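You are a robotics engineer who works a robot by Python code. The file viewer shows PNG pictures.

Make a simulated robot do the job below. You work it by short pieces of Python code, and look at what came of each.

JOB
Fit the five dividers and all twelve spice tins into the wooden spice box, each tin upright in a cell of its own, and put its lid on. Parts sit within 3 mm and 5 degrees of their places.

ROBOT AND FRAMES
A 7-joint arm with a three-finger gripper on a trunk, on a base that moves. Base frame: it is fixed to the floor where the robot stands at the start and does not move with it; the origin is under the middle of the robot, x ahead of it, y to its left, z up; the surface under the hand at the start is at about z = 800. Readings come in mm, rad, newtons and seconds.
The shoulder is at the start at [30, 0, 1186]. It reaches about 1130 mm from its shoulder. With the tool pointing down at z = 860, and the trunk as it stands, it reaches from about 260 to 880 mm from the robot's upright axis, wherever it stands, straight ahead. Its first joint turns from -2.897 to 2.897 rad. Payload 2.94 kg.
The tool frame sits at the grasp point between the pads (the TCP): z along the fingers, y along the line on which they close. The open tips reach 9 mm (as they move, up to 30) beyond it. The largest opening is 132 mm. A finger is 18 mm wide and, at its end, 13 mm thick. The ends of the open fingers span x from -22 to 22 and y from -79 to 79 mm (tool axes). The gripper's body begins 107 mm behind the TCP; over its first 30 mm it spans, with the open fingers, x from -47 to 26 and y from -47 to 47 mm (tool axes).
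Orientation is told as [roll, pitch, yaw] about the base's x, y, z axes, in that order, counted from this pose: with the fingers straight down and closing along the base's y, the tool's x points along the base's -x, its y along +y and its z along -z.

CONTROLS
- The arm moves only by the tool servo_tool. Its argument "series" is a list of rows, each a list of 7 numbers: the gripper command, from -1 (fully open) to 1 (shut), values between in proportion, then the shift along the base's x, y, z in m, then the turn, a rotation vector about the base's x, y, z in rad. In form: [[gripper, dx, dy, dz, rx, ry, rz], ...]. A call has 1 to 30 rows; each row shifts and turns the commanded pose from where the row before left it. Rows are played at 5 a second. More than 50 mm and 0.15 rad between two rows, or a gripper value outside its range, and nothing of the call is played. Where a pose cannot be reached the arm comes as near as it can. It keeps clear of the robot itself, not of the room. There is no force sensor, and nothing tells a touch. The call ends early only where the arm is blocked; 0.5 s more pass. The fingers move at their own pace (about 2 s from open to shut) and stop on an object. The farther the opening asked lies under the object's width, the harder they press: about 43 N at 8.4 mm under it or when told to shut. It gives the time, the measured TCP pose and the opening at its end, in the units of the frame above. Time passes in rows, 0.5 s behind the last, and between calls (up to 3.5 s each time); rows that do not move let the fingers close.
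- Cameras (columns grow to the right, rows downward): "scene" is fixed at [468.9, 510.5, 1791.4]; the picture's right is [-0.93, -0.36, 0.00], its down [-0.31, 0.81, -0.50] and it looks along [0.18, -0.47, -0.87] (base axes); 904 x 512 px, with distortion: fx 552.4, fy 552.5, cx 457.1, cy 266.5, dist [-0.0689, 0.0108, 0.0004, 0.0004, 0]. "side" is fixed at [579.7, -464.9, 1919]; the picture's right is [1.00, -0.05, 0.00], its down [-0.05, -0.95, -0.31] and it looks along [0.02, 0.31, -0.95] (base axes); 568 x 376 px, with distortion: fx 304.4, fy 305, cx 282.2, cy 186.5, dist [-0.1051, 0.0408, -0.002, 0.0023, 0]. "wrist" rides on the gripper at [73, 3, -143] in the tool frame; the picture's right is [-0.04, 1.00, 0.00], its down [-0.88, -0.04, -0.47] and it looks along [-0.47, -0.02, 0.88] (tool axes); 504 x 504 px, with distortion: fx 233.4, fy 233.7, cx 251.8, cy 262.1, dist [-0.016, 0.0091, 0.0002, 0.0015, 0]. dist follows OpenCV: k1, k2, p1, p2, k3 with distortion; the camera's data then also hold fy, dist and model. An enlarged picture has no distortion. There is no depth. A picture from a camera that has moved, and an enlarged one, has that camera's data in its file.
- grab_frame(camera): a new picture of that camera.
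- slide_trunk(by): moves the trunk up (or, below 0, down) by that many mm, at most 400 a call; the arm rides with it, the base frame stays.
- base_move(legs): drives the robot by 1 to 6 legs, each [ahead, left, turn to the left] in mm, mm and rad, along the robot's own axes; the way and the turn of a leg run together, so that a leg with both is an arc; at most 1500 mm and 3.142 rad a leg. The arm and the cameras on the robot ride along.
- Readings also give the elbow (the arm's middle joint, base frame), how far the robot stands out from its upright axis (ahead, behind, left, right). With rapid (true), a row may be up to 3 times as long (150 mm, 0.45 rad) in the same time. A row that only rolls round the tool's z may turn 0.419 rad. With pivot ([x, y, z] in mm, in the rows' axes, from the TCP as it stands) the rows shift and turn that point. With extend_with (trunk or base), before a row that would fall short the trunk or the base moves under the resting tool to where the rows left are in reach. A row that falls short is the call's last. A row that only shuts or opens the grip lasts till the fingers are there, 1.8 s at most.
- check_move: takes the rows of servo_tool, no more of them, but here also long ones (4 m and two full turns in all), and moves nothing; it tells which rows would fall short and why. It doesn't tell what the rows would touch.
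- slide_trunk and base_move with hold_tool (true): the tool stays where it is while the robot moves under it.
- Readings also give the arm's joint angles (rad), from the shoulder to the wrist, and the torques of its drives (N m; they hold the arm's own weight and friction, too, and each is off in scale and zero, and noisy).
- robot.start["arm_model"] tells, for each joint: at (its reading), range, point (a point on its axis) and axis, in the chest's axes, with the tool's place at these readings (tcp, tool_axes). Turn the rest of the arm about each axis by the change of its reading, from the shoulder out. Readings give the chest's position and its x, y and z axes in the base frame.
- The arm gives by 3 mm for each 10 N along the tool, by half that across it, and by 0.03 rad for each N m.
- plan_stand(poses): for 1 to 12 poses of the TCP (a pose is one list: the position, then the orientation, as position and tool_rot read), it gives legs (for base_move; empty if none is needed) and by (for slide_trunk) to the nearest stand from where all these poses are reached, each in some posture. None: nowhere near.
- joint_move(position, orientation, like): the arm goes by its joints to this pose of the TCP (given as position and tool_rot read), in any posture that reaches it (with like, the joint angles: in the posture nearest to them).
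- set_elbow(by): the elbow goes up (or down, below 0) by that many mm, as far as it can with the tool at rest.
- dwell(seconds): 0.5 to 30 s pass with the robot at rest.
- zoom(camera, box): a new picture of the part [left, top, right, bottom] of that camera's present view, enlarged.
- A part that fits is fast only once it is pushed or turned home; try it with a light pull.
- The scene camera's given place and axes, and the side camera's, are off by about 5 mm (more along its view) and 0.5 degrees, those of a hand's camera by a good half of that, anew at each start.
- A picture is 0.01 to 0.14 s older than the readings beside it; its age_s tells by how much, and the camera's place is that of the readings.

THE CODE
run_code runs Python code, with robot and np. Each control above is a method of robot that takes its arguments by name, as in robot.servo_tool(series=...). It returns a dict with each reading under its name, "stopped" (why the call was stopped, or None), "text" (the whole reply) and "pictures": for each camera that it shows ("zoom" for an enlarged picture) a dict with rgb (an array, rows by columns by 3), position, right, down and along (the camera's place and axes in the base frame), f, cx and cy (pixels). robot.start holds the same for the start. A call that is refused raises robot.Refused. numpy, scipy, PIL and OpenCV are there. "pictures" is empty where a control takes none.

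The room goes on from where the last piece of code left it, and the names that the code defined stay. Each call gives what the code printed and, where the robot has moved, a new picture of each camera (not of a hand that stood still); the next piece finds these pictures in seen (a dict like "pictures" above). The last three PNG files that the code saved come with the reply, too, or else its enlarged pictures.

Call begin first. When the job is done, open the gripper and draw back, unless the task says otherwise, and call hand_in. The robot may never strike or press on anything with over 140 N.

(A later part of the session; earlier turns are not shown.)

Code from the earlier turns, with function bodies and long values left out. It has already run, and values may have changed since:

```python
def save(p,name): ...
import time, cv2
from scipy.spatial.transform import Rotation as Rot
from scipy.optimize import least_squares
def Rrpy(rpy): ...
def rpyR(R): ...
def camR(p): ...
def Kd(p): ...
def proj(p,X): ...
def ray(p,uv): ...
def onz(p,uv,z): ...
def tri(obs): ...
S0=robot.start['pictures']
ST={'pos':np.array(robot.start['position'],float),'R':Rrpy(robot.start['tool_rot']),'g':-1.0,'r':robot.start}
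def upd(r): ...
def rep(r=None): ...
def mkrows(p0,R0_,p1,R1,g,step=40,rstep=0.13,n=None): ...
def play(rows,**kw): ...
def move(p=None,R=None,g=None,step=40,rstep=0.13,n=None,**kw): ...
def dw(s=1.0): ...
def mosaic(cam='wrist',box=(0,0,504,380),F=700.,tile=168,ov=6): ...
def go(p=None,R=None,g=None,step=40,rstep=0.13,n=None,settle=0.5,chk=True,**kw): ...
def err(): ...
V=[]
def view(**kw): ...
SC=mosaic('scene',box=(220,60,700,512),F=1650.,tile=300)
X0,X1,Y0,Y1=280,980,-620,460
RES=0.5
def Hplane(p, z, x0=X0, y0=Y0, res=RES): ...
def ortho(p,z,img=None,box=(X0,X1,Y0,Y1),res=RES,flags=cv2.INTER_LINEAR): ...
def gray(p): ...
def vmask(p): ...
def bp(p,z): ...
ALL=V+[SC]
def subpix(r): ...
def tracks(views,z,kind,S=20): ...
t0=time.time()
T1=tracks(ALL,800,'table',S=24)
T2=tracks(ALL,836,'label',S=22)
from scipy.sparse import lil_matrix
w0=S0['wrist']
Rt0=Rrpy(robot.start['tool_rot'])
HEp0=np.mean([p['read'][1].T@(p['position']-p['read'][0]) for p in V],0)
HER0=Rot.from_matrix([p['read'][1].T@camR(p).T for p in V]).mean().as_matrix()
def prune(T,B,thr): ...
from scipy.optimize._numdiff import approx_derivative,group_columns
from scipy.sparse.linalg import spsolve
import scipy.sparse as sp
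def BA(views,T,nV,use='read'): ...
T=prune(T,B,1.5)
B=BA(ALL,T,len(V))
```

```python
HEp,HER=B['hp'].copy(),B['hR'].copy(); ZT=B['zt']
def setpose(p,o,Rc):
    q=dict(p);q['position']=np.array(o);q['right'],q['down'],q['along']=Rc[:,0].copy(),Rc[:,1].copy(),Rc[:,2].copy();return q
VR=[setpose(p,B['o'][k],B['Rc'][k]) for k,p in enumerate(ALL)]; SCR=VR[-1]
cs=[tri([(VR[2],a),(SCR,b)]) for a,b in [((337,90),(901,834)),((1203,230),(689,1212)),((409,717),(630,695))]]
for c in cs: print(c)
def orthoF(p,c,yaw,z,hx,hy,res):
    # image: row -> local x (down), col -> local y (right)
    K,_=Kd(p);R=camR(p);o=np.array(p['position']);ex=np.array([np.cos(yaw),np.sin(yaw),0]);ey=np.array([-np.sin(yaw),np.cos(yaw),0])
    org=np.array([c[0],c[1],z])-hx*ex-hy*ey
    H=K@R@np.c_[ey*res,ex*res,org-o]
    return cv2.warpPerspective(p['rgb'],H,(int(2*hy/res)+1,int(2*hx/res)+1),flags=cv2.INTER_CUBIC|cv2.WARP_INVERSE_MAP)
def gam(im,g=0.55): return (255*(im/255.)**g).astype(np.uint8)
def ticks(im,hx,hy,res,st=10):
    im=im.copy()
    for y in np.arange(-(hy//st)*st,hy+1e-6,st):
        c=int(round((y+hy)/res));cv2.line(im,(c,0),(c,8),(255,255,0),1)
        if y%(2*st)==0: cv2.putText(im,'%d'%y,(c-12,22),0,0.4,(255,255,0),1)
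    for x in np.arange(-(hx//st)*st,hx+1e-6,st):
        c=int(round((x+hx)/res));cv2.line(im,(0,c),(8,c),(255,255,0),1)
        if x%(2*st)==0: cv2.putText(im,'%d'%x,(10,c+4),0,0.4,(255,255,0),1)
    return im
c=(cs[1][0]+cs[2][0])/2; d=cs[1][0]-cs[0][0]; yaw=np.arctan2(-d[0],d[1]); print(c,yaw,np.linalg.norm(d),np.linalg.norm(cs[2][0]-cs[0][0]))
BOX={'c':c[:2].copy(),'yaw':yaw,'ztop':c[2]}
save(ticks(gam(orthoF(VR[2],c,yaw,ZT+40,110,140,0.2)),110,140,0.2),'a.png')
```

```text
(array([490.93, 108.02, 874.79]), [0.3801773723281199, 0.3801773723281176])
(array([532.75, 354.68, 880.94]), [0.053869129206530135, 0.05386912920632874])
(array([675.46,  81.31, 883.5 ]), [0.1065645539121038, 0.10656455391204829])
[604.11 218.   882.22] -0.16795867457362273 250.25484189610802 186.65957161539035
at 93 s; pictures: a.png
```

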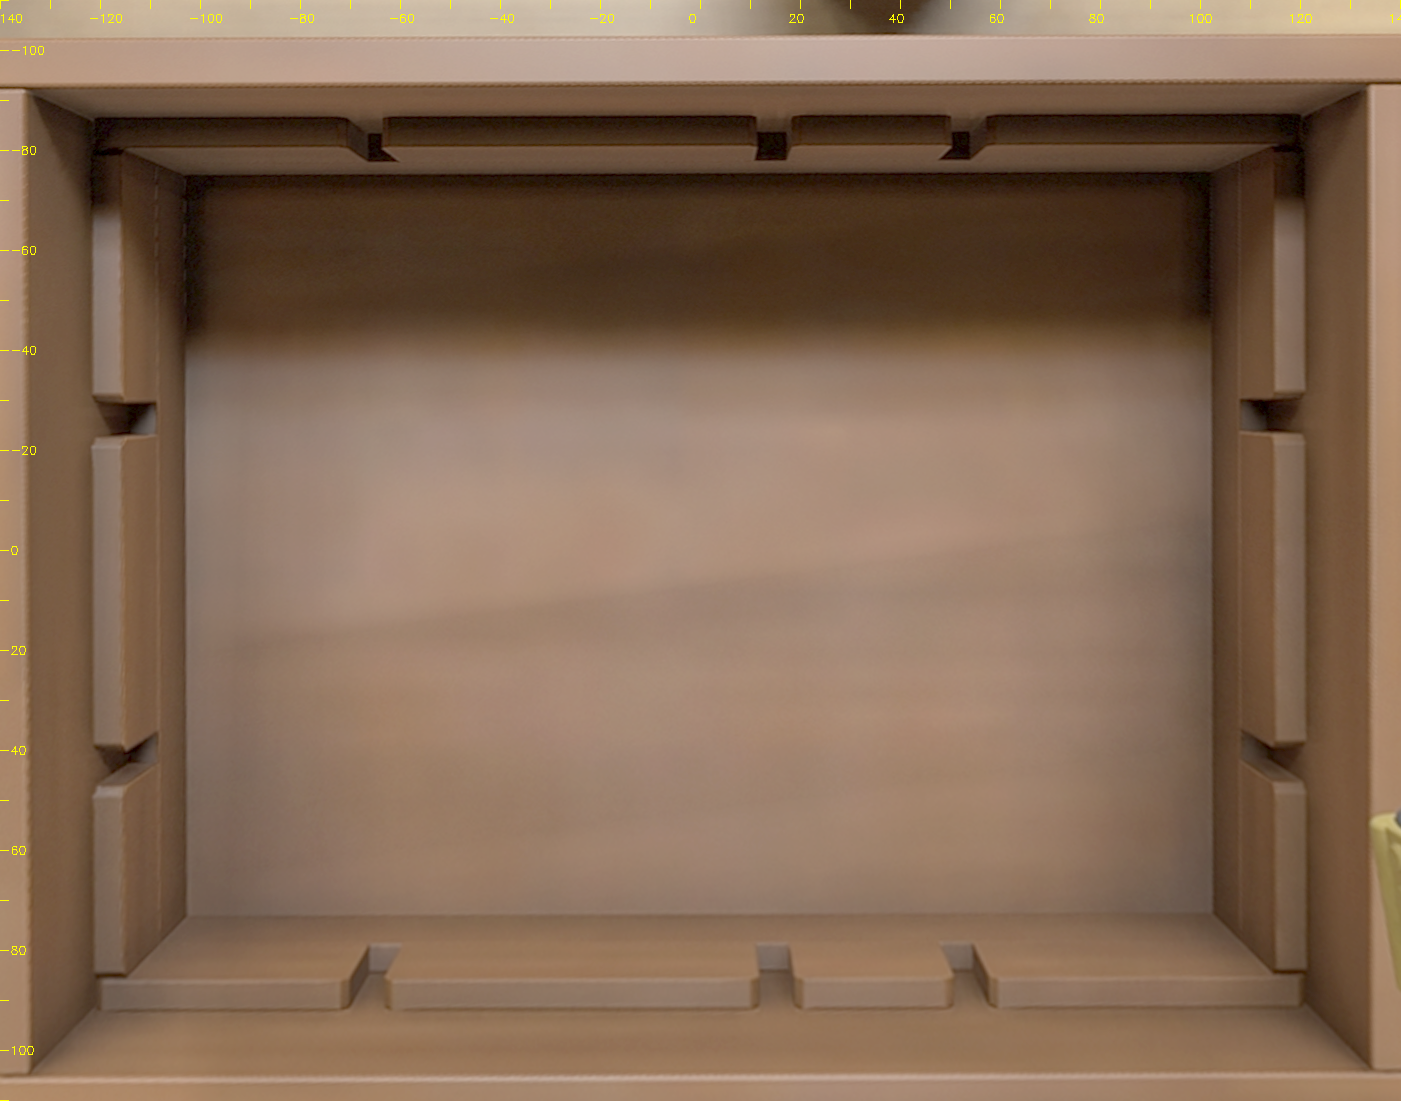

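```python
from scipy.ndimage import map_coordinates
def Rz(a): return Rot.from_euler('z',a).as_matrix()
def prep(p):
    if 'L' not in p:
        p['L']=cv2.GaussianBlur(np.log(p['rgb'].astype(np.float32)+12),(0,0),0.6)
        p['M']=p['mask'] if 'mask' in p else vmask(p)
    return p
def edge_obs(p,A,Bq,rad,piece=25.,minlen=2.0):
    # returns list of (t, point on found edge, normal, strength)
    prep(p);out=[];Ln=np.linalg.norm(Bq-A);k=max(1,int(round(Ln/piece)));H,W=p['M'].shape
    if ((np.array([A,Bq])-p['position'])@p['along']).min()<20: return out
    for i in range(k):
        t0_,t1_=i/k,(i+1)/k
        a,b=proj(p,[A+(Bq-A)*t0_,A+(Bq-A)*t1_]);l=np.linalg.norm(b-a)
        if l<minlen: continue
        tt=(b-a)/l;nn=np.array([-tt[1],tt[0]])
        s=np.linspace(0,1,int(min(40,max(4,l))));d=np.arange(-rad-1.5,rad+1.51,0.25)
        Pp=a[None,None]+s[:,None,None]*(b-a)+d[None,:,None]*nn
        if Pp[...,0].min()<1 or Pp[...,1].min()<1 or Pp[...,0].max()>W-2 or Pp[...,1].max()>H-2: continue
        if not p['M'][Pp[...,1].astype(int),Pp[...,0].astype(int)].all(): continue
        pr=np.stack([map_coordinates(p['L'][...,c],[Pp[...,1],Pp[...,0]],order=1).mean(0) for c in range(3)],1)
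        g=np.linalg.norm(pr[4:]-pr[:-4],axis=1);dd=d[2:-2]
        pk=[j for j in range(1,len(g)-1) if g[j]>=g[j-1] and g[j]>g[j+1] and abs(dd[j])<=rad]
        if not pk: continue
        j=max(pk,key=lambda j:g[j]*np.exp(-0.5*(dd[j]/rad)**2))
        if g[j]<0.025: continue
        off=dd[j]+0.25*0.5*(g[j-1]-g[j+1])/(g[j-1]-2*g[j]+g[j+1])
        Xm=A+(Bq-A)*(t0_+t1_)/2
        out.append(((t0_+t1_)/2,proj(p,Xm)[0]+off*nn,nn,g[j]))
    return out
def fit_edges(fn,x0,views,rads=(5,3,2,2),prior=None,piece=25.,vis=None,verbose=True,free=None):
    x=np.array(x0,float);xp=x.copy();free=np.arange(len(x)) if free is None else np.array(free)
    prior=np.full(len(x),50.) if prior is None else np.array(prior,float)
    for rad in rads:
        Sg=fn(x);O=[]
        for vi,p in enumerate(views):
            oo=[]
            for si,(A,Bq) in enumerate(Sg):
                if vis is not None and not vis(p,si,A,Bq): continue
                for t,uv,nn,g in edge_obs(p,A,Bq,rad*p['f']/700 if p['f']<1500 else rad,piece): oo.append((si,t,*uv,*nn,g))
            if oo: O.append((p,np.array(oo)))
        def res(y):
            xx=x.copy();xx[free]=y;Sg=np.array(fn(xx));r=[]
            for p,oo in O:
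                si=oo[:,0].astype(int);X=Sg[si,0]+(Sg[si,1]-Sg[si,0])*oo[:,1:2]
                r.append(((proj(p,X)-oo[:,2:4])*oo[:,4:6]).sum(1)*min(1,700/p['f']*1.0 if p['f']<1500 else 1))
            return np.r_[np.concatenate(r),((xx-xp)/prior)[free]*0.5]
        s=least_squares(res,x[free],loss='soft_l1' if rad>3 else 'cauchy',f_scale=0.7,x_scale='jac');x[free]=s.x
    r=s.fun[:-len(free)]
    if verbose: print('n',len(r),'med|r|',round(float(np.median(np.abs(r))),2),'>1.5px',round(float((np.abs(r)>1.5).mean()),2))
    fit_edges.last=(O,r,s)
    return x
def draw(p,Sg,scale=1,crop=None,col=(0,255,0),g=0.7):
    im=gam(p['rgb'],g);l=t=0
    if crop=='auto':
        uv=proj(p,np.array(Sg).reshape(-1,3));crop=(max(0,int(uv[:,0].min())-25),max(0,int(uv[:,1].min())-25),min(im.shape[1],int(uv[:,0].max())+25),min(im.shape[0],int(uv[:,1].max())+25))
    if crop is not None: l,t=crop[:2];im=im[t:crop[3],l:crop[2]]
    im=np.ascontiguousarray(cv2.resize(im,None,fx=scale,fy=scale,interpolation=cv2.INTER_CUBIC))
    for A,Bq in Sg:
        a,b=((proj(p,[A,Bq])-[l,t]+0.5)*scale-0.5)*16
        if np.abs(np.r_[a,b]).max()<1e6: cv2.line(im,tuple(a.astype(int).tolist()),tuple(b.astype(int).tolist()),col,1,cv2.LINE_AA,4)
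    return im
def rect(hx,hy,z,cut=3):
    return [((hx,-hy+cut,z),(hx,hy-cut,z)),((-hx,-hy+cut,z),(-hx,hy-cut,z)),((-hx+cut,hy,z),(hx-cut,hy,z)),((-hx+cut,-hy,z),(hx-cut,-hy,z))]
def place(S,c,yaw): return np.array(S,float)@Rz(yaw).T+np.array([c[0],c[1],0])
def boxfn(x):
    cx,cy,yw,ox,oy,ix,iy,zt,zl,lx,ly,zf=x
    return place(rect(ox,oy,zt)+rect(ix,iy,zt)+rect(ix,iy,zl,8)+rect(lx,ly,zl)+rect(lx,ly,zf),(cx,cy),yw/100)
def boxvis(p,si,A,Bq):
    if si<8: return True
    # seen through the opening
    o=p['position'];M=(A+Bq)/2;Q=M+(o-M)*(882-M[2])/(o[2]-M[2]);q=Rz(-BOX['yaw'])@(Q-np.r_[BOX['c'],0])
    return abs(q[0])<82 and abs(q[1])<113
bv=[VR[k] for k in (0,1,2,3,4,5,7,8,9,10,11,20,21)]
xb=fit_edges(boxfn,[604.1,218,-16.8,93.5,125,83.5,115,882,854.3,78,109.4,819],bv,rads=(6,4,3,2,2),vis=boxvis);print(xb)
save(draw(VR[3],boxfn(xb),crop='auto',scale=1.3),'a.png')
```

```text
n 1303 med|r| 0.24 >1.5px 0.02
[605.43 217.41 -16.48  95.84 126.93  87.14 118.31 874.56 846.17  81.14 112.39 810.37]
at 93 s; pictures: a.png
```

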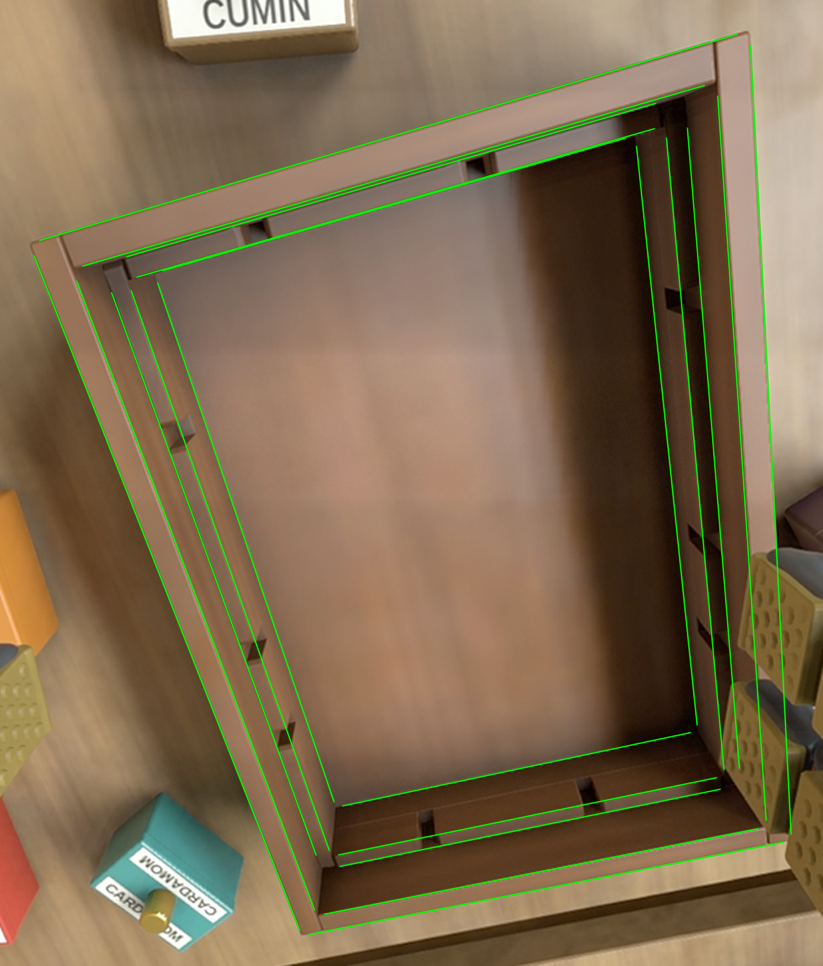

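```python
BOX={'c':xb[:2].copy(),'yaw':xb[2]/100}
def bw(x,y,z=0): return Rz(BOX['yaw'])@np.array([x,y,0.])+np.array([*BOX['c'],z])
def wb(X): return (np.array(X,float)-np.array([*BOX['c'],0]))@Rz(BOX['yaw'])
res=0.15
rows_=[]
for k,sx in ((1,1),(2,1),(2,-1),(5,-1),(4,1)):
    im=gam(orthoF(VR[k],bw(sx*84,0),BOX['yaw'],846.2,8,90,res),0.45); rows_.append(ticks(im,8,90,res,5))
for k,sy in ((2,1),(3,1),(2,-1),(4,-1)):
    im=gam(orthoF(VR[k],bw(0,sy*115.3),BOX['yaw']-np.pi/2,846.2,8,90,res),0.45); rows_.append(ticks(im,8,90,res,5))
save(np.vstack(rows_),'a.png')
# rack
for a,b in [((392,483),(1011,797)),((1014,546),(546,787)),((512,884),(1102,349)),((857,908),(591,317))]:
    print(tri([(VR[13],a),(VR[14],b)]))
```

```text
(array([510.3 , -71.42, 844.21]), [9.596688271859604, 9.596688271859602])
(array([ 733.04, -107.77,  848.58]), [0.12857778777437107, 0.128577787774306])
(array([ 503.22, -252.42,  849.67]), [0.5100010072322241, 0.5100010072319806])
(array([ 673.44, -280.77,  846.57]), [0.25974350341166624, 0.25974350341151564])
at 93 s; pictures: a.png
```

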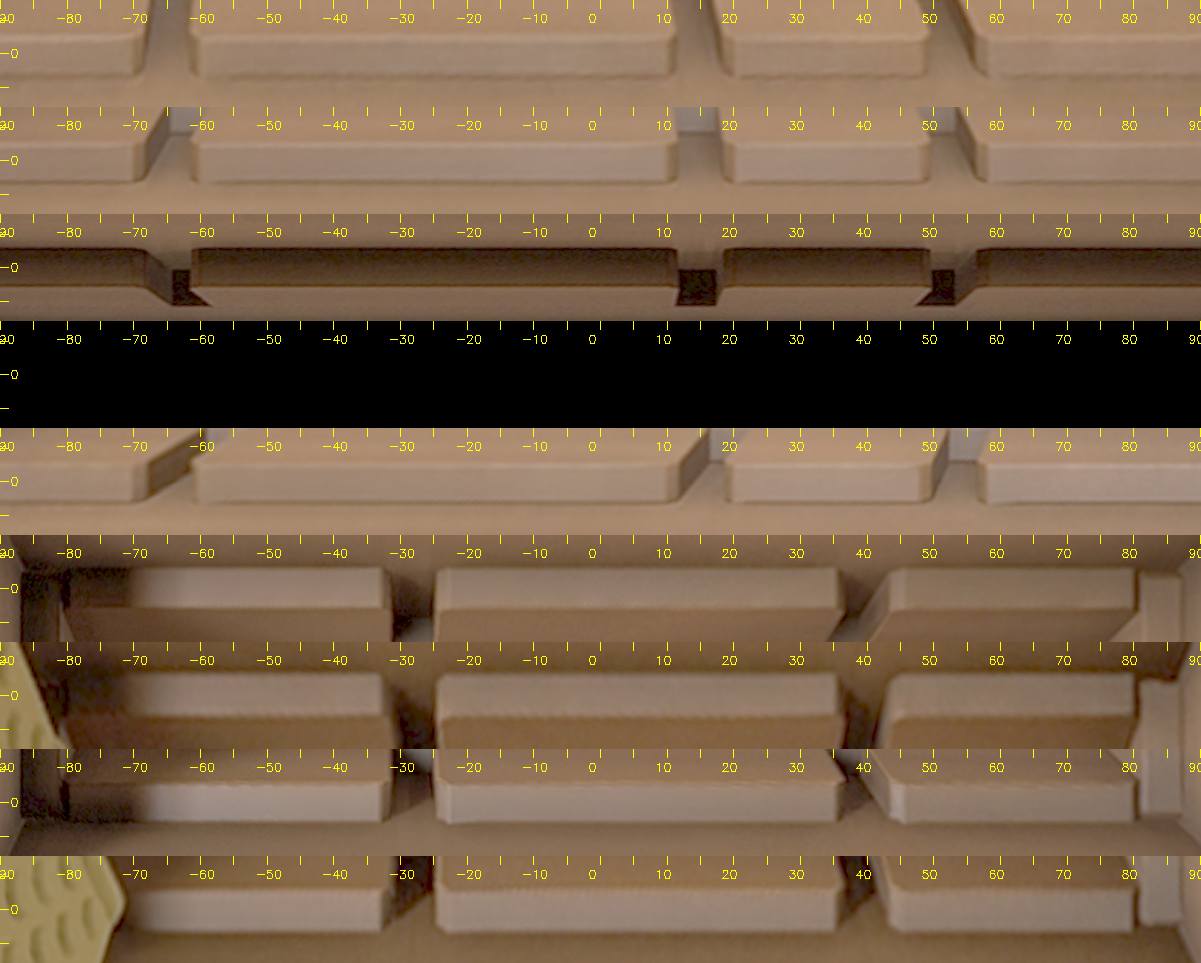

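```python
GY=[-64.75,15.0,53.0];GX=[-28.0,40.35]
RC=np.array([604,-178.]);ry=-0.165
ims=[ticks(orthoF(VR[k],RC,ry-np.pi/2,846,110,130,0.2),110,130,0.2) for k in (13,)]
save(ims[0],'a.png')
ims=[ticks(orthoF(VR[k],RC,ry-np.pi/2,846,110,130,0.2),110,130,0.2) for k in (14,)]
save(ims[0],'b.png')
```

```text
at 93 s; pictures: a.png, b.png
```

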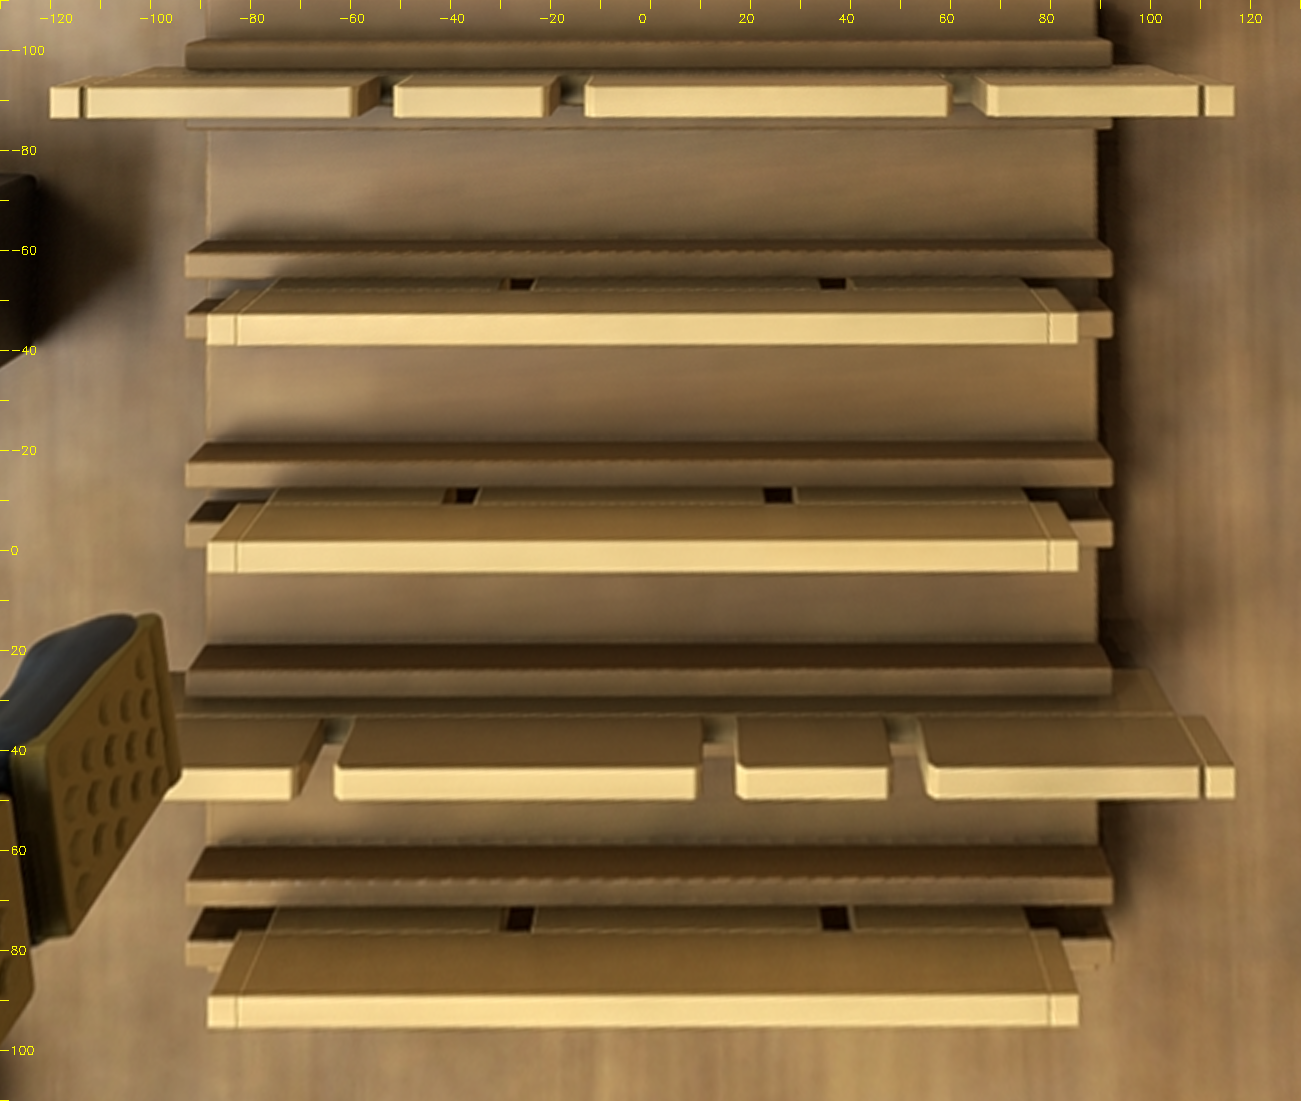

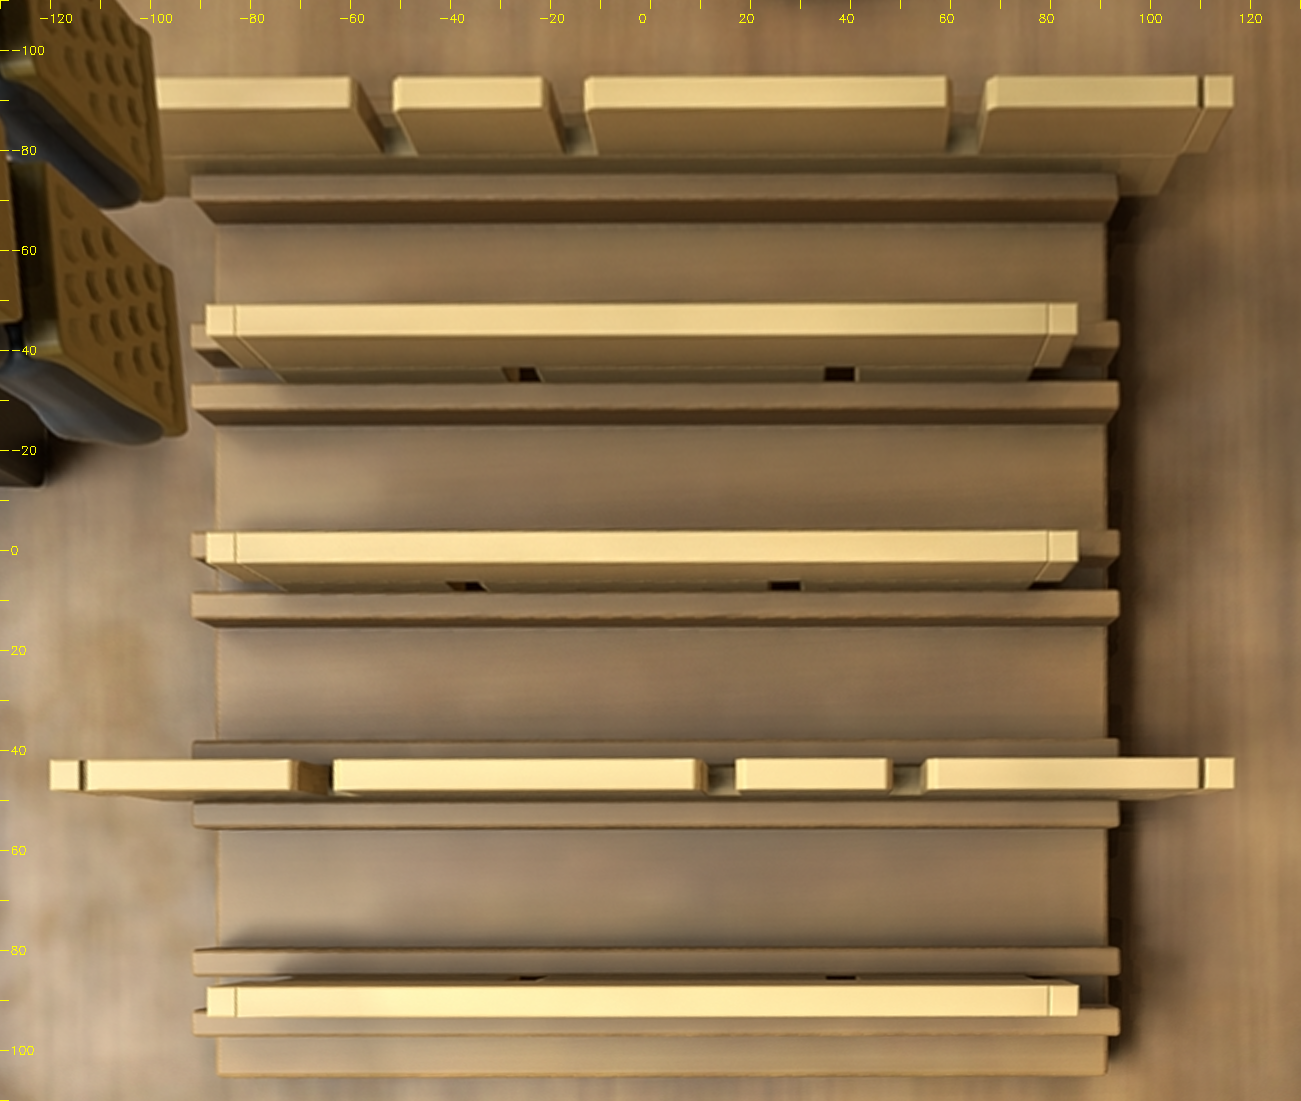

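```python
def divtop(x,hl=None):
    cx,cy,yw,hl,ht,zt=x
    return place(rect(hl,ht,zt,1.0),(cx,cy),yw/100)
DV=[]
rv=[VR[k] for k in (6,7,9,10,11,12,13,14,15,16,17,19,21)]
for i,(v,hl) in enumerate([(-90.3,117.5),(-45,86.3),(0,86.3),(45.2,117.5),(90.3,86.3)]):
    c=RC+(Rz(ry)@[-1.6,-v,0])[:2]
    x=fit_edges(divtop,[c[0],c[1],ry*100,hl,3,849],rv,rads=(3,2,2,1.5),piece=20);print(i,x);DV.append(x)
def sideview(p,x,off,hz=(795,860),res=0.2,hl=125):
    K,_=Kd(p);R=camR(p);o=np.array(p['position']);yw=x[2]/100
    ex=Rz(yw)[:,0];ey=Rz(yw)[:,1];org=np.array([x[0],x[1],hz[1]])+ey*off-hl*ex
    H=K@R@np.c_[ex*res,np.array([0,0,-res]),org-o]
    im=cv2.warpPerspective(p['rgb'],H,(int(2*hl/res)+1,int((hz[1]-hz[0])/res)+1),flags=cv2.INTER_CUBIC|cv2.WARP_INVERSE_MAP)
    for z in range(hz[0],hz[1],5):
        c=int((hz[1]-z)/res);cv2.line(im,(0,c),(10,c),(0,255,0),1);cv2.putText(im,str(z),(12,c+4),0,0.35,(0,255,0),1)
    return im
save(np.vstack([sideview(VR[8],DV[0],3),sideview(VR[21],DV[0],3),sideview(VR[16],DV[4],-3)]),'a.png')
TINS={'turmeric':(381.6,-286.6),'pepper':(446,-100),'fennel':(434,56),'clove':(469,285),'cumin':(599,38),'nutmeg':(667,-19),'cinnamon':(795,15),'curry':(770,160),'chilli':(860,271),'cardamom':(770,317),'mustard':(791,-164),'fenugreek':(768,-307)}
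kn={'turmeric':None,'pepper':(1065,606),'fennel':(1018,817),'clove':(843,1146),'cumin':(776,703),'nutmeg':(708,598),'cinnamon':(511,584),'curry':(406,762),'chilli':(219,881),'cardamom':(314,999),'mustard':(619,388),'fenugreek':(716,256)}
for k,uv in kn.items():
    if uv: TINS[k]=tuple(onz(SCR,uv,841)[0,:2])
tiles=[]
for k,c in TINS.items():
    kk=min([j for j in range(21) if (lambda uv:(40<uv[0]<1470 and 100<uv[1]<640))(proj(VR[j],[*c,839])[0])],key=lambda j:np.hypot(*(VR[j]['position'][:2]-c)))
    im=ticks(orthoF(VR[kk],c,0,839.1,45,45,0.25),45,45,0.25);cv2.putText(im,'%s v%d'%(k,kk),(30,350),0,0.6,(255,255,255),2);tiles.append(im);print(k,np.round(c,1),kk)
save(np.vstack([np.hstack(tiles[i:i+4]) for i in (0,4,8)]),'b.png')
```

```text
n 253 med|r| 0.1 >1.5px 0.0
0 [617.29 -88.86 -16.35 117.25   3.05 848.8 ]
n 204 med|r| 0.11 >1.5px 0.0
1 [ 609.99 -133.27  -16.34   86.22    3.08  848.8 ]
n 200 med|r| 0.11 >1.5px 0.0
2 [ 602.67 -177.7   -16.34   86.26    3.08  848.79]
n 240 med|r| 0.11 >1.5px 0.0
3 [ 595.32 -222.12  -16.36  117.22    3.1   848.76]
n 173 med|r| 0.13 >1.5px 0.0
4 [ 588.01 -266.53  -16.33   86.25    3.07  848.74]
turmeric [ 381.6 -286.6] 18
pepper [ 437.3 -102. ] 19
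fennel [427.   56.8] 8
clove [467.1 284.7] 20
cumin [594.5  34. ] 3
nutmeg [663.4 -24.8] 13
cinnamon [791.9  11.1] 13
Traceback (most recent call last):
  File "code19", line 25, in <module>
    kk=min([j for j in range(21) if (lambda uv:(40<uv[0]<1470 and 100<uv[1]<640))(proj(VR[j],[*c,839])[0])],key=lambda j:np.hypot(*(VR[j]['position'][:2]-c)))
ValueError: min() iterable argument is empty
at 93 s; pictures: a.png
```

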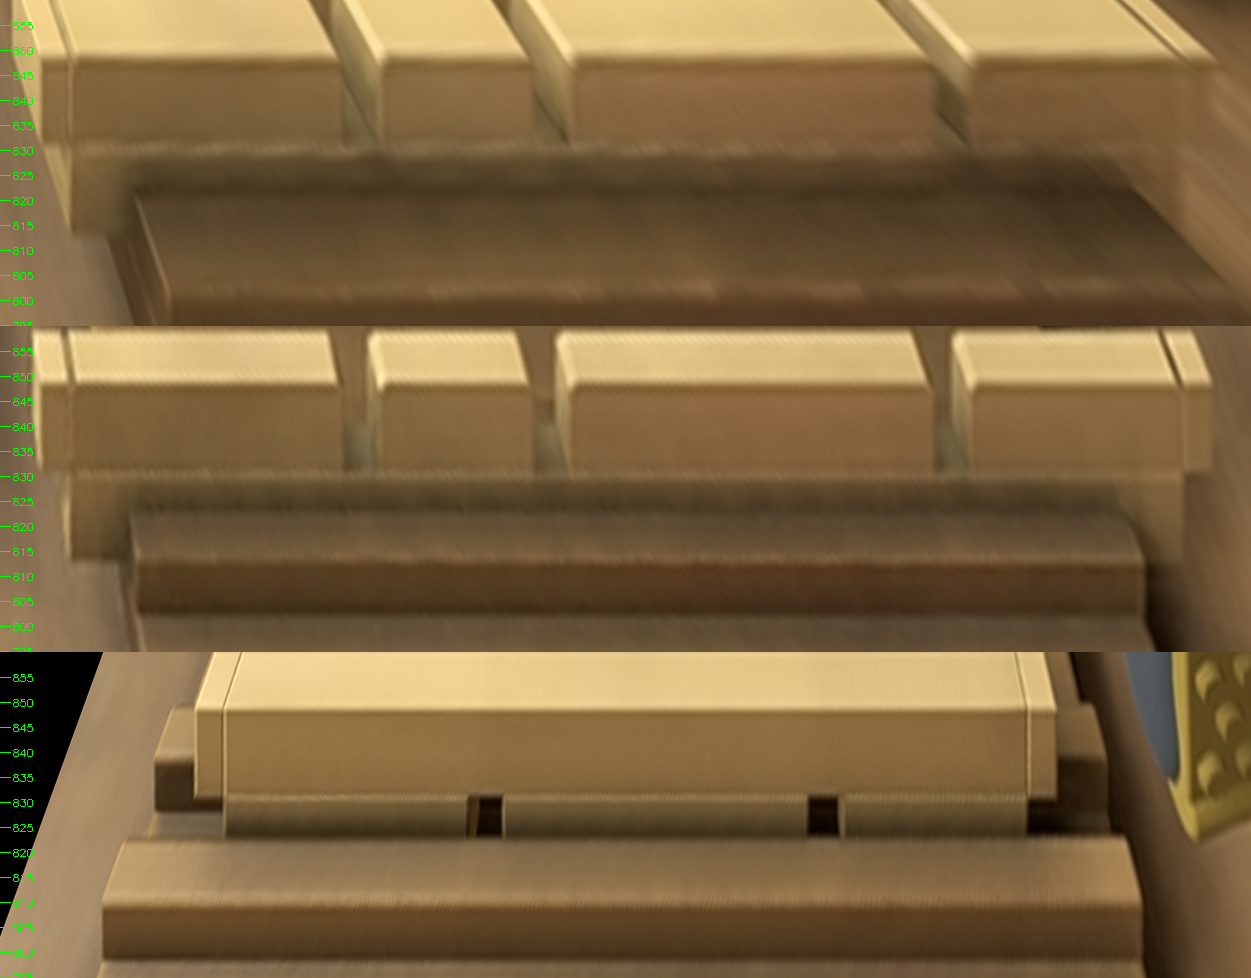

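```python
tiles=[];TV={}
def seenby(p,c,z=839,r=35):
    uv=proj(p,[[c[0]+a,c[1]+b,z] for a in(-r,0,r) for b in (-r,0,r)]).astype(int);m=vmask(p)
    return all(0<=u<m.shape[1] and 0<=v<m.shape[0] and m[v,u] for u,v in uv)
for k,c in TINS.items():
    js=sorted([j for j in range(21) if seenby(VR[j],c,r=28)],key=lambda j:np.hypot(*(VR[j]['position'][:2]-c)));TV[k]=js;kk=js[0]
    im=ticks(orthoF(VR[kk],c,0,839.1,45,45,0.25),45,45,0.25);cv2.putText(im,'%s v%d'%(k,kk),(30,350),0,0.6,(255,255,255),2);tiles.append(im);print(k,np.round(c,1),js)
save(np.vstack([np.hstack(tiles[i:i+4]) for i in (0,4,8)]),'b.png')
```

```text
turmeric [ 381.6 -286.6] [18, 19, 10]
pepper [ 437.3 -102. ] [19, 9, 8, 10, 7, 18, 13, 0]
fennel [427.   56.8] [8, 9, 10, 0, 1, 19, 20]
clove [467.1 284.7] [20, 0, 1, 4, 8, 10, 9]
cumin [594.5  34. ] [10, 3, 11, 7, 9, 8, 12, 2, 5, 0, 4, 14]
nutmeg [663.4 -24.8] [13, 6, 7, 10, 9, 11, 15, 14, 8, 2, 19, 4]
cinnamon [791.9  11.1] [6, 7, 3, 5, 15, 9, 14, 4, 1, 8, 0, 20]
curry [800.9 155.3] [5, 2, 1, 0, 9, 8]
chilli [873.3 267.4] [5, 4, 2, 0]
cardamom [785. 313.] [5, 4, 3, 1, 0, 20]
mustard [ 785.7 -168.4] [15, 14, 6, 7, 12, 11, 8]
fenugreek [ 763.7 -311.6] [15, 17, 14, 18, 19]
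at 93 s; pictures: b.png
```

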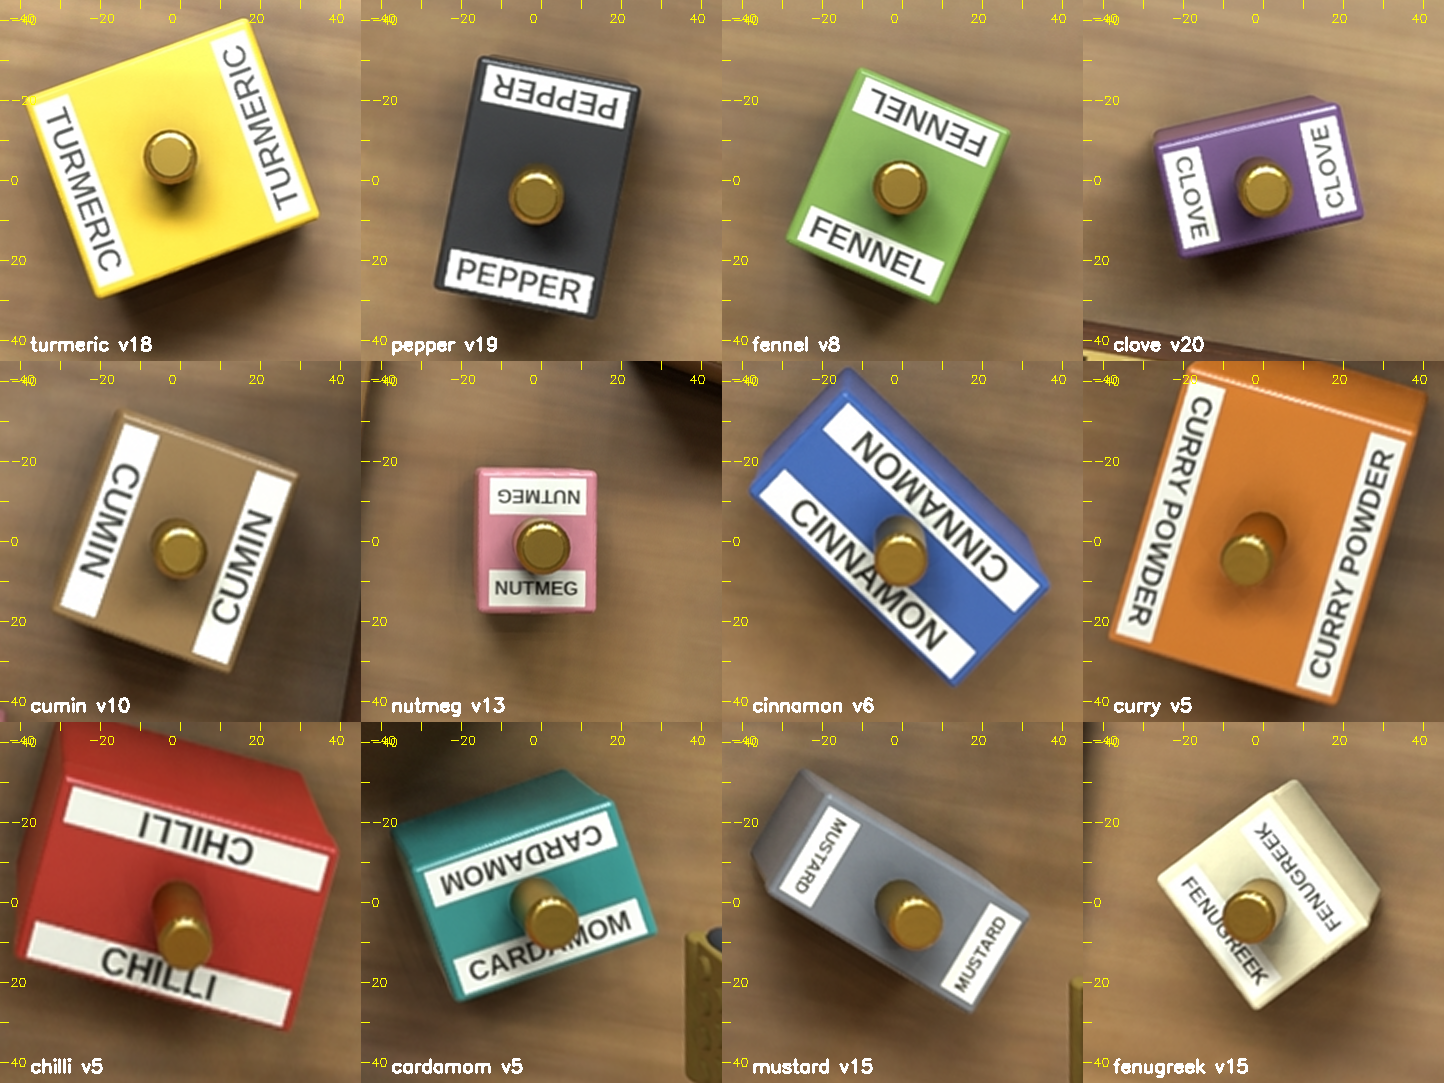

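```python
CX=[(-81.1,-31),(-25,37.35),(43.35,81.1)];CY=[(-112.4,-67.75),(-61.75,12),(18,50),(56,112.4)]
# name: tile, two corners along label direction, opposite corner, cell
info={'turmeric':((27,100),(97,297),(319,215),(1,3)),'pepper':((478,56),(640,87),(597,318),(1,0)),'fennel':((860,68),(1010,131),(938,303),(0,0)),'clove':((1156,147),(1181,259),(1364,216),(0,2)),
'cumin':((117,413),(53,610),(231,673),(0,3)),'nutmeg':((476,470),(596,472),(595,613),(2,2)),'cinnamon':((750,490),(954,686),(1050,587),(2,1)),'curry':((1108,637),(1188,366),(1416,433),(1,1)),
'chilli':((14,956),(291,1031),(339,849),(0,1)),'cardamom':((458,1002),(658,933),(612,803),(2,3)),'mustard':((972,1012),(1030,915),(828,790),(1,2)),'fenugreek':((1157,880),(1255,1010),(1368,925),(2,0))}
def tinloc(x,outline=True):
    hx,hy,lo,li,ly,zt=x
    S=[]
    for s in (1,-1):
        S+=[((s*lo,-ly+1,zt),(s*lo,ly-1,zt)),((s*li,-ly+1,zt),(s*li,-8,zt)),((s*li,8,zt),(s*li,ly-1,zt)),((s*(li+1),ly,zt),(s*(lo-1),ly,zt)),((s*(li+1),-ly,zt),(s*(lo-1),-ly,zt))]
    if outline: S+=rect(hx,hy,zt-0.5)
    return np.array(S,float)
def tinfn(x): return place(tinloc(x[3:]),x[:2],x[2]/100)
TIN={};tiles=[]
for n,(k,(a,b,c,cell)) in enumerate(info.items()):
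    off=np.array([361*(n%4)+180,361*(n//4)+180]);P=[np.array(TINS[k])+((np.array(q)-off)*0.25)[::-1] for q in (a,b,c)]
    ctr=(P[0]+P[2])/2;d=P[1]-P[0];yw=(np.arctan2(-d[0],d[1])+np.pi/2)%np.pi-np.pi/2
    hx=(CX[cell[0]][1]-CX[cell[0]][0])/2-1.7;hy=(CY[cell[1]][1]-CY[cell[1]][0])/2-1.7
    # label band from a profile
    im=orthoF(VR[TV[k][0]],ctr,yw,839.1,hx,hy,0.1).astype(float)
    pr=np.percentile(im[:,25:-25,2],75,axis=1);pr=(pr+pr[::-1])/2;xs=np.abs(np.arange(len(pr))*0.1-hx);on=(pr>(pr.max()+np.median(pr[xs<hx-1].min()))/2+0.15*(pr.max()-pr.min()))&(xs>6.6)&(xs<hx-0.8)
    lo,li=xs[on].max(),xs[on].min()
    vs=[VR[j] for j in TV[k][:7]]+[SCR]*(k!='turmeric')
    x=fit_edges(tinfn,[*ctr,yw*100,hx,hy,lo,li,hy-2.3,839.1],vs,rads=(3,2,1.5,1.5),piece=12,verbose=False)
    r=fit_edges.last[1];print(k,cell,x,'cell half',round(hx+1.7,1),round(hy+1.7,1),len(r),np.median(np.abs(r)).round(2));TIN[k]={'x':x,'cell':cell}
    t=draw(VR[TV[k][0]],tinfn(x),crop='auto',scale=2,g=1);s=300/max(t.shape[:2]);t=cv2.resize(t,None,fx=s,fy=s,interpolation=cv2.INTER_AREA);tt=np.zeros((300,300,3),np.uint8);tt[:t.shape[0],:t.shape[1]]=t;tiles.append(tt)
save(np.vstack([np.hstack(tiles[i:i+4]) for i in (0,4,8)]),'a.png')
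print('knob top',tri([(VR[13],(257,588)),(VR[14],(1211,732)),(SCR,(1065.5,593))]),tri([(VR[13],(1034,953)),(VR[14],(275,231)),(VR[16],(982,811))]))
lc=[tri([(VR[16],a),(SCR,b)]) for a,b in [((444,216),(1097,165)),((937,272),(1007,325)),((840,821),(713,212)),((497,794),(815,67))]]
for c in lc: print(c)
```

```text
turmeric (1, 3) [ 376.11 -288.71 -122.03   29.84   26.73   28.34   18.71   24.23  839.17] cell half 31.2 28.2 95 0.29
pepper (1, 0) [ 439.37 -103.18  -19.51   28.33   20.43   28.28   18.82   18.21  839.21] cell half 31.2 22.3 220 0.28
fennel (0, 0) [428.5   55.69 -40.28  23.78  20.62  22.19  12.86  18.18 839.23] cell half 25.0 22.3 197 0.16
clove (0, 2) [ 467.58  283.75 -134.86   22.32   14.68   22.25   12.84   12.19  839.37] cell half 25.0 16.0 171 0.2
cumin (0, 3) [595.09  32.86 122.99  22.22  26.6   22.18  12.85  24.15 839.38] cell half 25.0 28.2 239 0.2
nutmeg (2, 2) [663.68 -25.79  -0.86  17.91  14.8   16.1    6.91  12.1  839.08] cell half 18.9 16.0 148 0.14
cinnamon (2, 1) [791.64  10.24 -76.3   16.22  35.76  16.17   6.82  33.2  839.29] cell half 18.9 36.9 288 0.18
curry (1, 1) [799.58 154.87 128.43  28.32  35.85  28.3   18.75  33.22 839.29] cell half 31.2 36.9 275 0.17
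chilli (0, 1) [874.37 266.57 -26.72  22.28  35.62  22.29  12.66  33.31 839.16] cell half 25.0 36.9 190 0.27
cardamom (2, 3) [785.15 311.54  32.74  16.2   26.85  16.21   6.77  24.22 839.3 ] cell half 18.9 28.2 194 0.23
mustard (1, 2) [ 786.35 -168.82  103.03   28.21   14.86   28.17   18.87   12.14  839.15] cell half 31.2 16.0 186 0.22
fenugreek (2, 0) [ 763.73 -311.93  -92.47   17.96   20.96   15.64    7.34   18.07  838.99] cell half 18.9 22.3 120 0.27
knob top (array([ 439.7 , -103.54,  853.32]), [0.6474329736764145, 0.3138829531894993, 0.42073515277020923]) (array([ 764.42, -312.55,  851.44]), [0.274004918924224, 1.177475079269403, 1.2749969526900666])
(array([ 515.57, -534.68,  813.45]), [0.4507467927698973, 0.45074679276987345])
(array([ 539.68, -346.25,  814.2 ]), [0.12261006175914949, 0.12261006175922441])
(array([ 790.4 , -377.93,  813.32]), [0.3724092895722358, 0.3724092895720973])
(array([ 768.78, -569.26,  808.59]), [0.17971867345725862, 0.17971867345730946])
at 93 s; pictures: a.png
```

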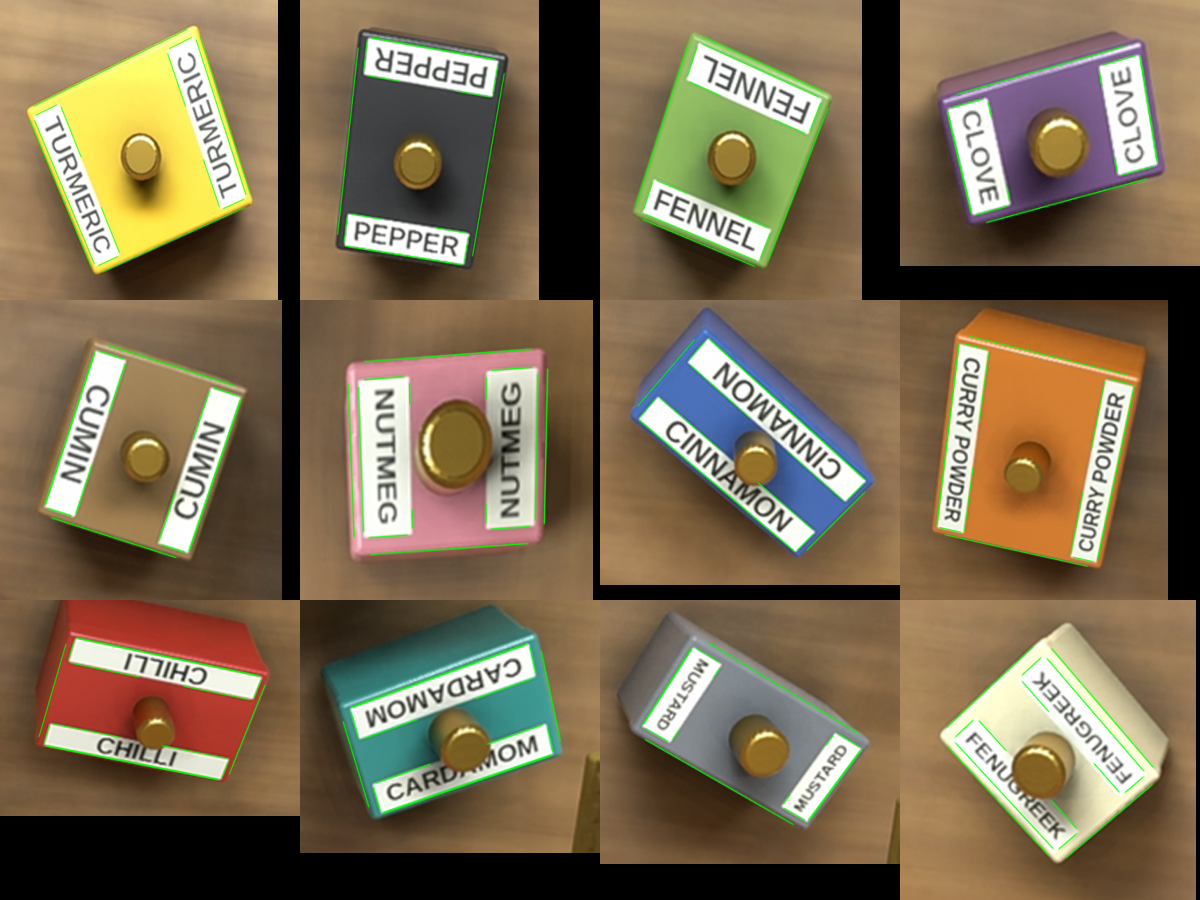

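```python
def gcmd(w): return float(np.clip(1-w/66.,-1,1))
def grip(w=None,g=None,wait=1.0):
    ST['g']=gcmd(w) if g is None else g
    play([[ST['g'],0,0,0,0,0,0]]); w0_=None
    for i in range(6):
        r=dw(0.5 if i else wait)
        if w0_ is not None and abs(r['width']-w0_)<0.15: break
        w0_=r['width']
    return r['width']
def toolcam(p,pos=None,R=None):
    pos=ST['pos'] if pos is None else pos;R=ST['R'] if R is None else R
    return setpose(p,pos+R@HEp,R@HER)
def scz(box):
    z=robot.zoom(camera='scene',box=[int(b) for b in box])['pictures']['zoom']
    return setpose(z,SCR['position'],camR(SCR).T)
SCraw=setpose(S0['scene'],SCR['position'],camR(SCR).T)
def scat(X,hw=76):
    u,v=proj(SCraw,X)[0];hh=hw*512/904
    u=np.clip(u,hw,904-hw);v=np.clip(v,hh,512-hh)
    return scz([u-hw,v-hh,u+hw,v+hh])
def toolplane(p,pos,R,xoff,zr=(-70,45),hy=60,res=0.25):
    K,_=Kd(p);Rc=camR(p);o=np.array(p['position']);org=pos+R@[xoff,-hy,zr[0]]
    H=K@Rc@np.c_[R[:,1]*res,R[:,2]*res,org-o]
    im=cv2.warpPerspective(p['rgb'],H,(int(2*hy/res)+1,int((zr[1]-zr[0])/res)+1),flags=cv2.INTER_CUBIC|cv2.WARP_INVERSE_MAP)
    for z in range(zr[0],zr[1],10):
        c=int((z-zr[0])/res);cv2.line(im,(0,c),(10,c),(0,255,0),1);cv2.putText(im,str(z),(12,c+4),0,0.35,(0,255,0),1)
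    for y in range(-hy,hy,10):
        c=int((y+hy)/res);cv2.line(im,(c,im.shape[0]-10),(c,im.shape[0]),(0,255,0),1);cv2.putText(im,str(y),(c-8,im.shape[0]-14),0,0.35,(0,255,0),1)
    return im
go((600,-100,1080),1.79)
GP={};a=[];b=[]
for w in (30,13,6):
    ww=grip(w);print(w,ww,ST['r']['t'])
    s=scat(ST['pos'],90);m=toolcam(mosaic(box=(166,170,338,342),tile=172));GP[w]=(s,m,ST['pos'].copy(),ST['R'].copy())
    a.append(toolplane(s,ST['pos'],ST['R'],-22));b.append(toolplane(m,ST['pos'],ST['R'],22))
save(np.vstack([np.hstack(a),np.hstack(b)]),'a.png');save(s,'b.png')
```

```text
30 30.5 100.2
13 13.3 102.7
6 6.3 105.0
at 105 s; pictures: scene, wrist, side, a.png, b.png
```

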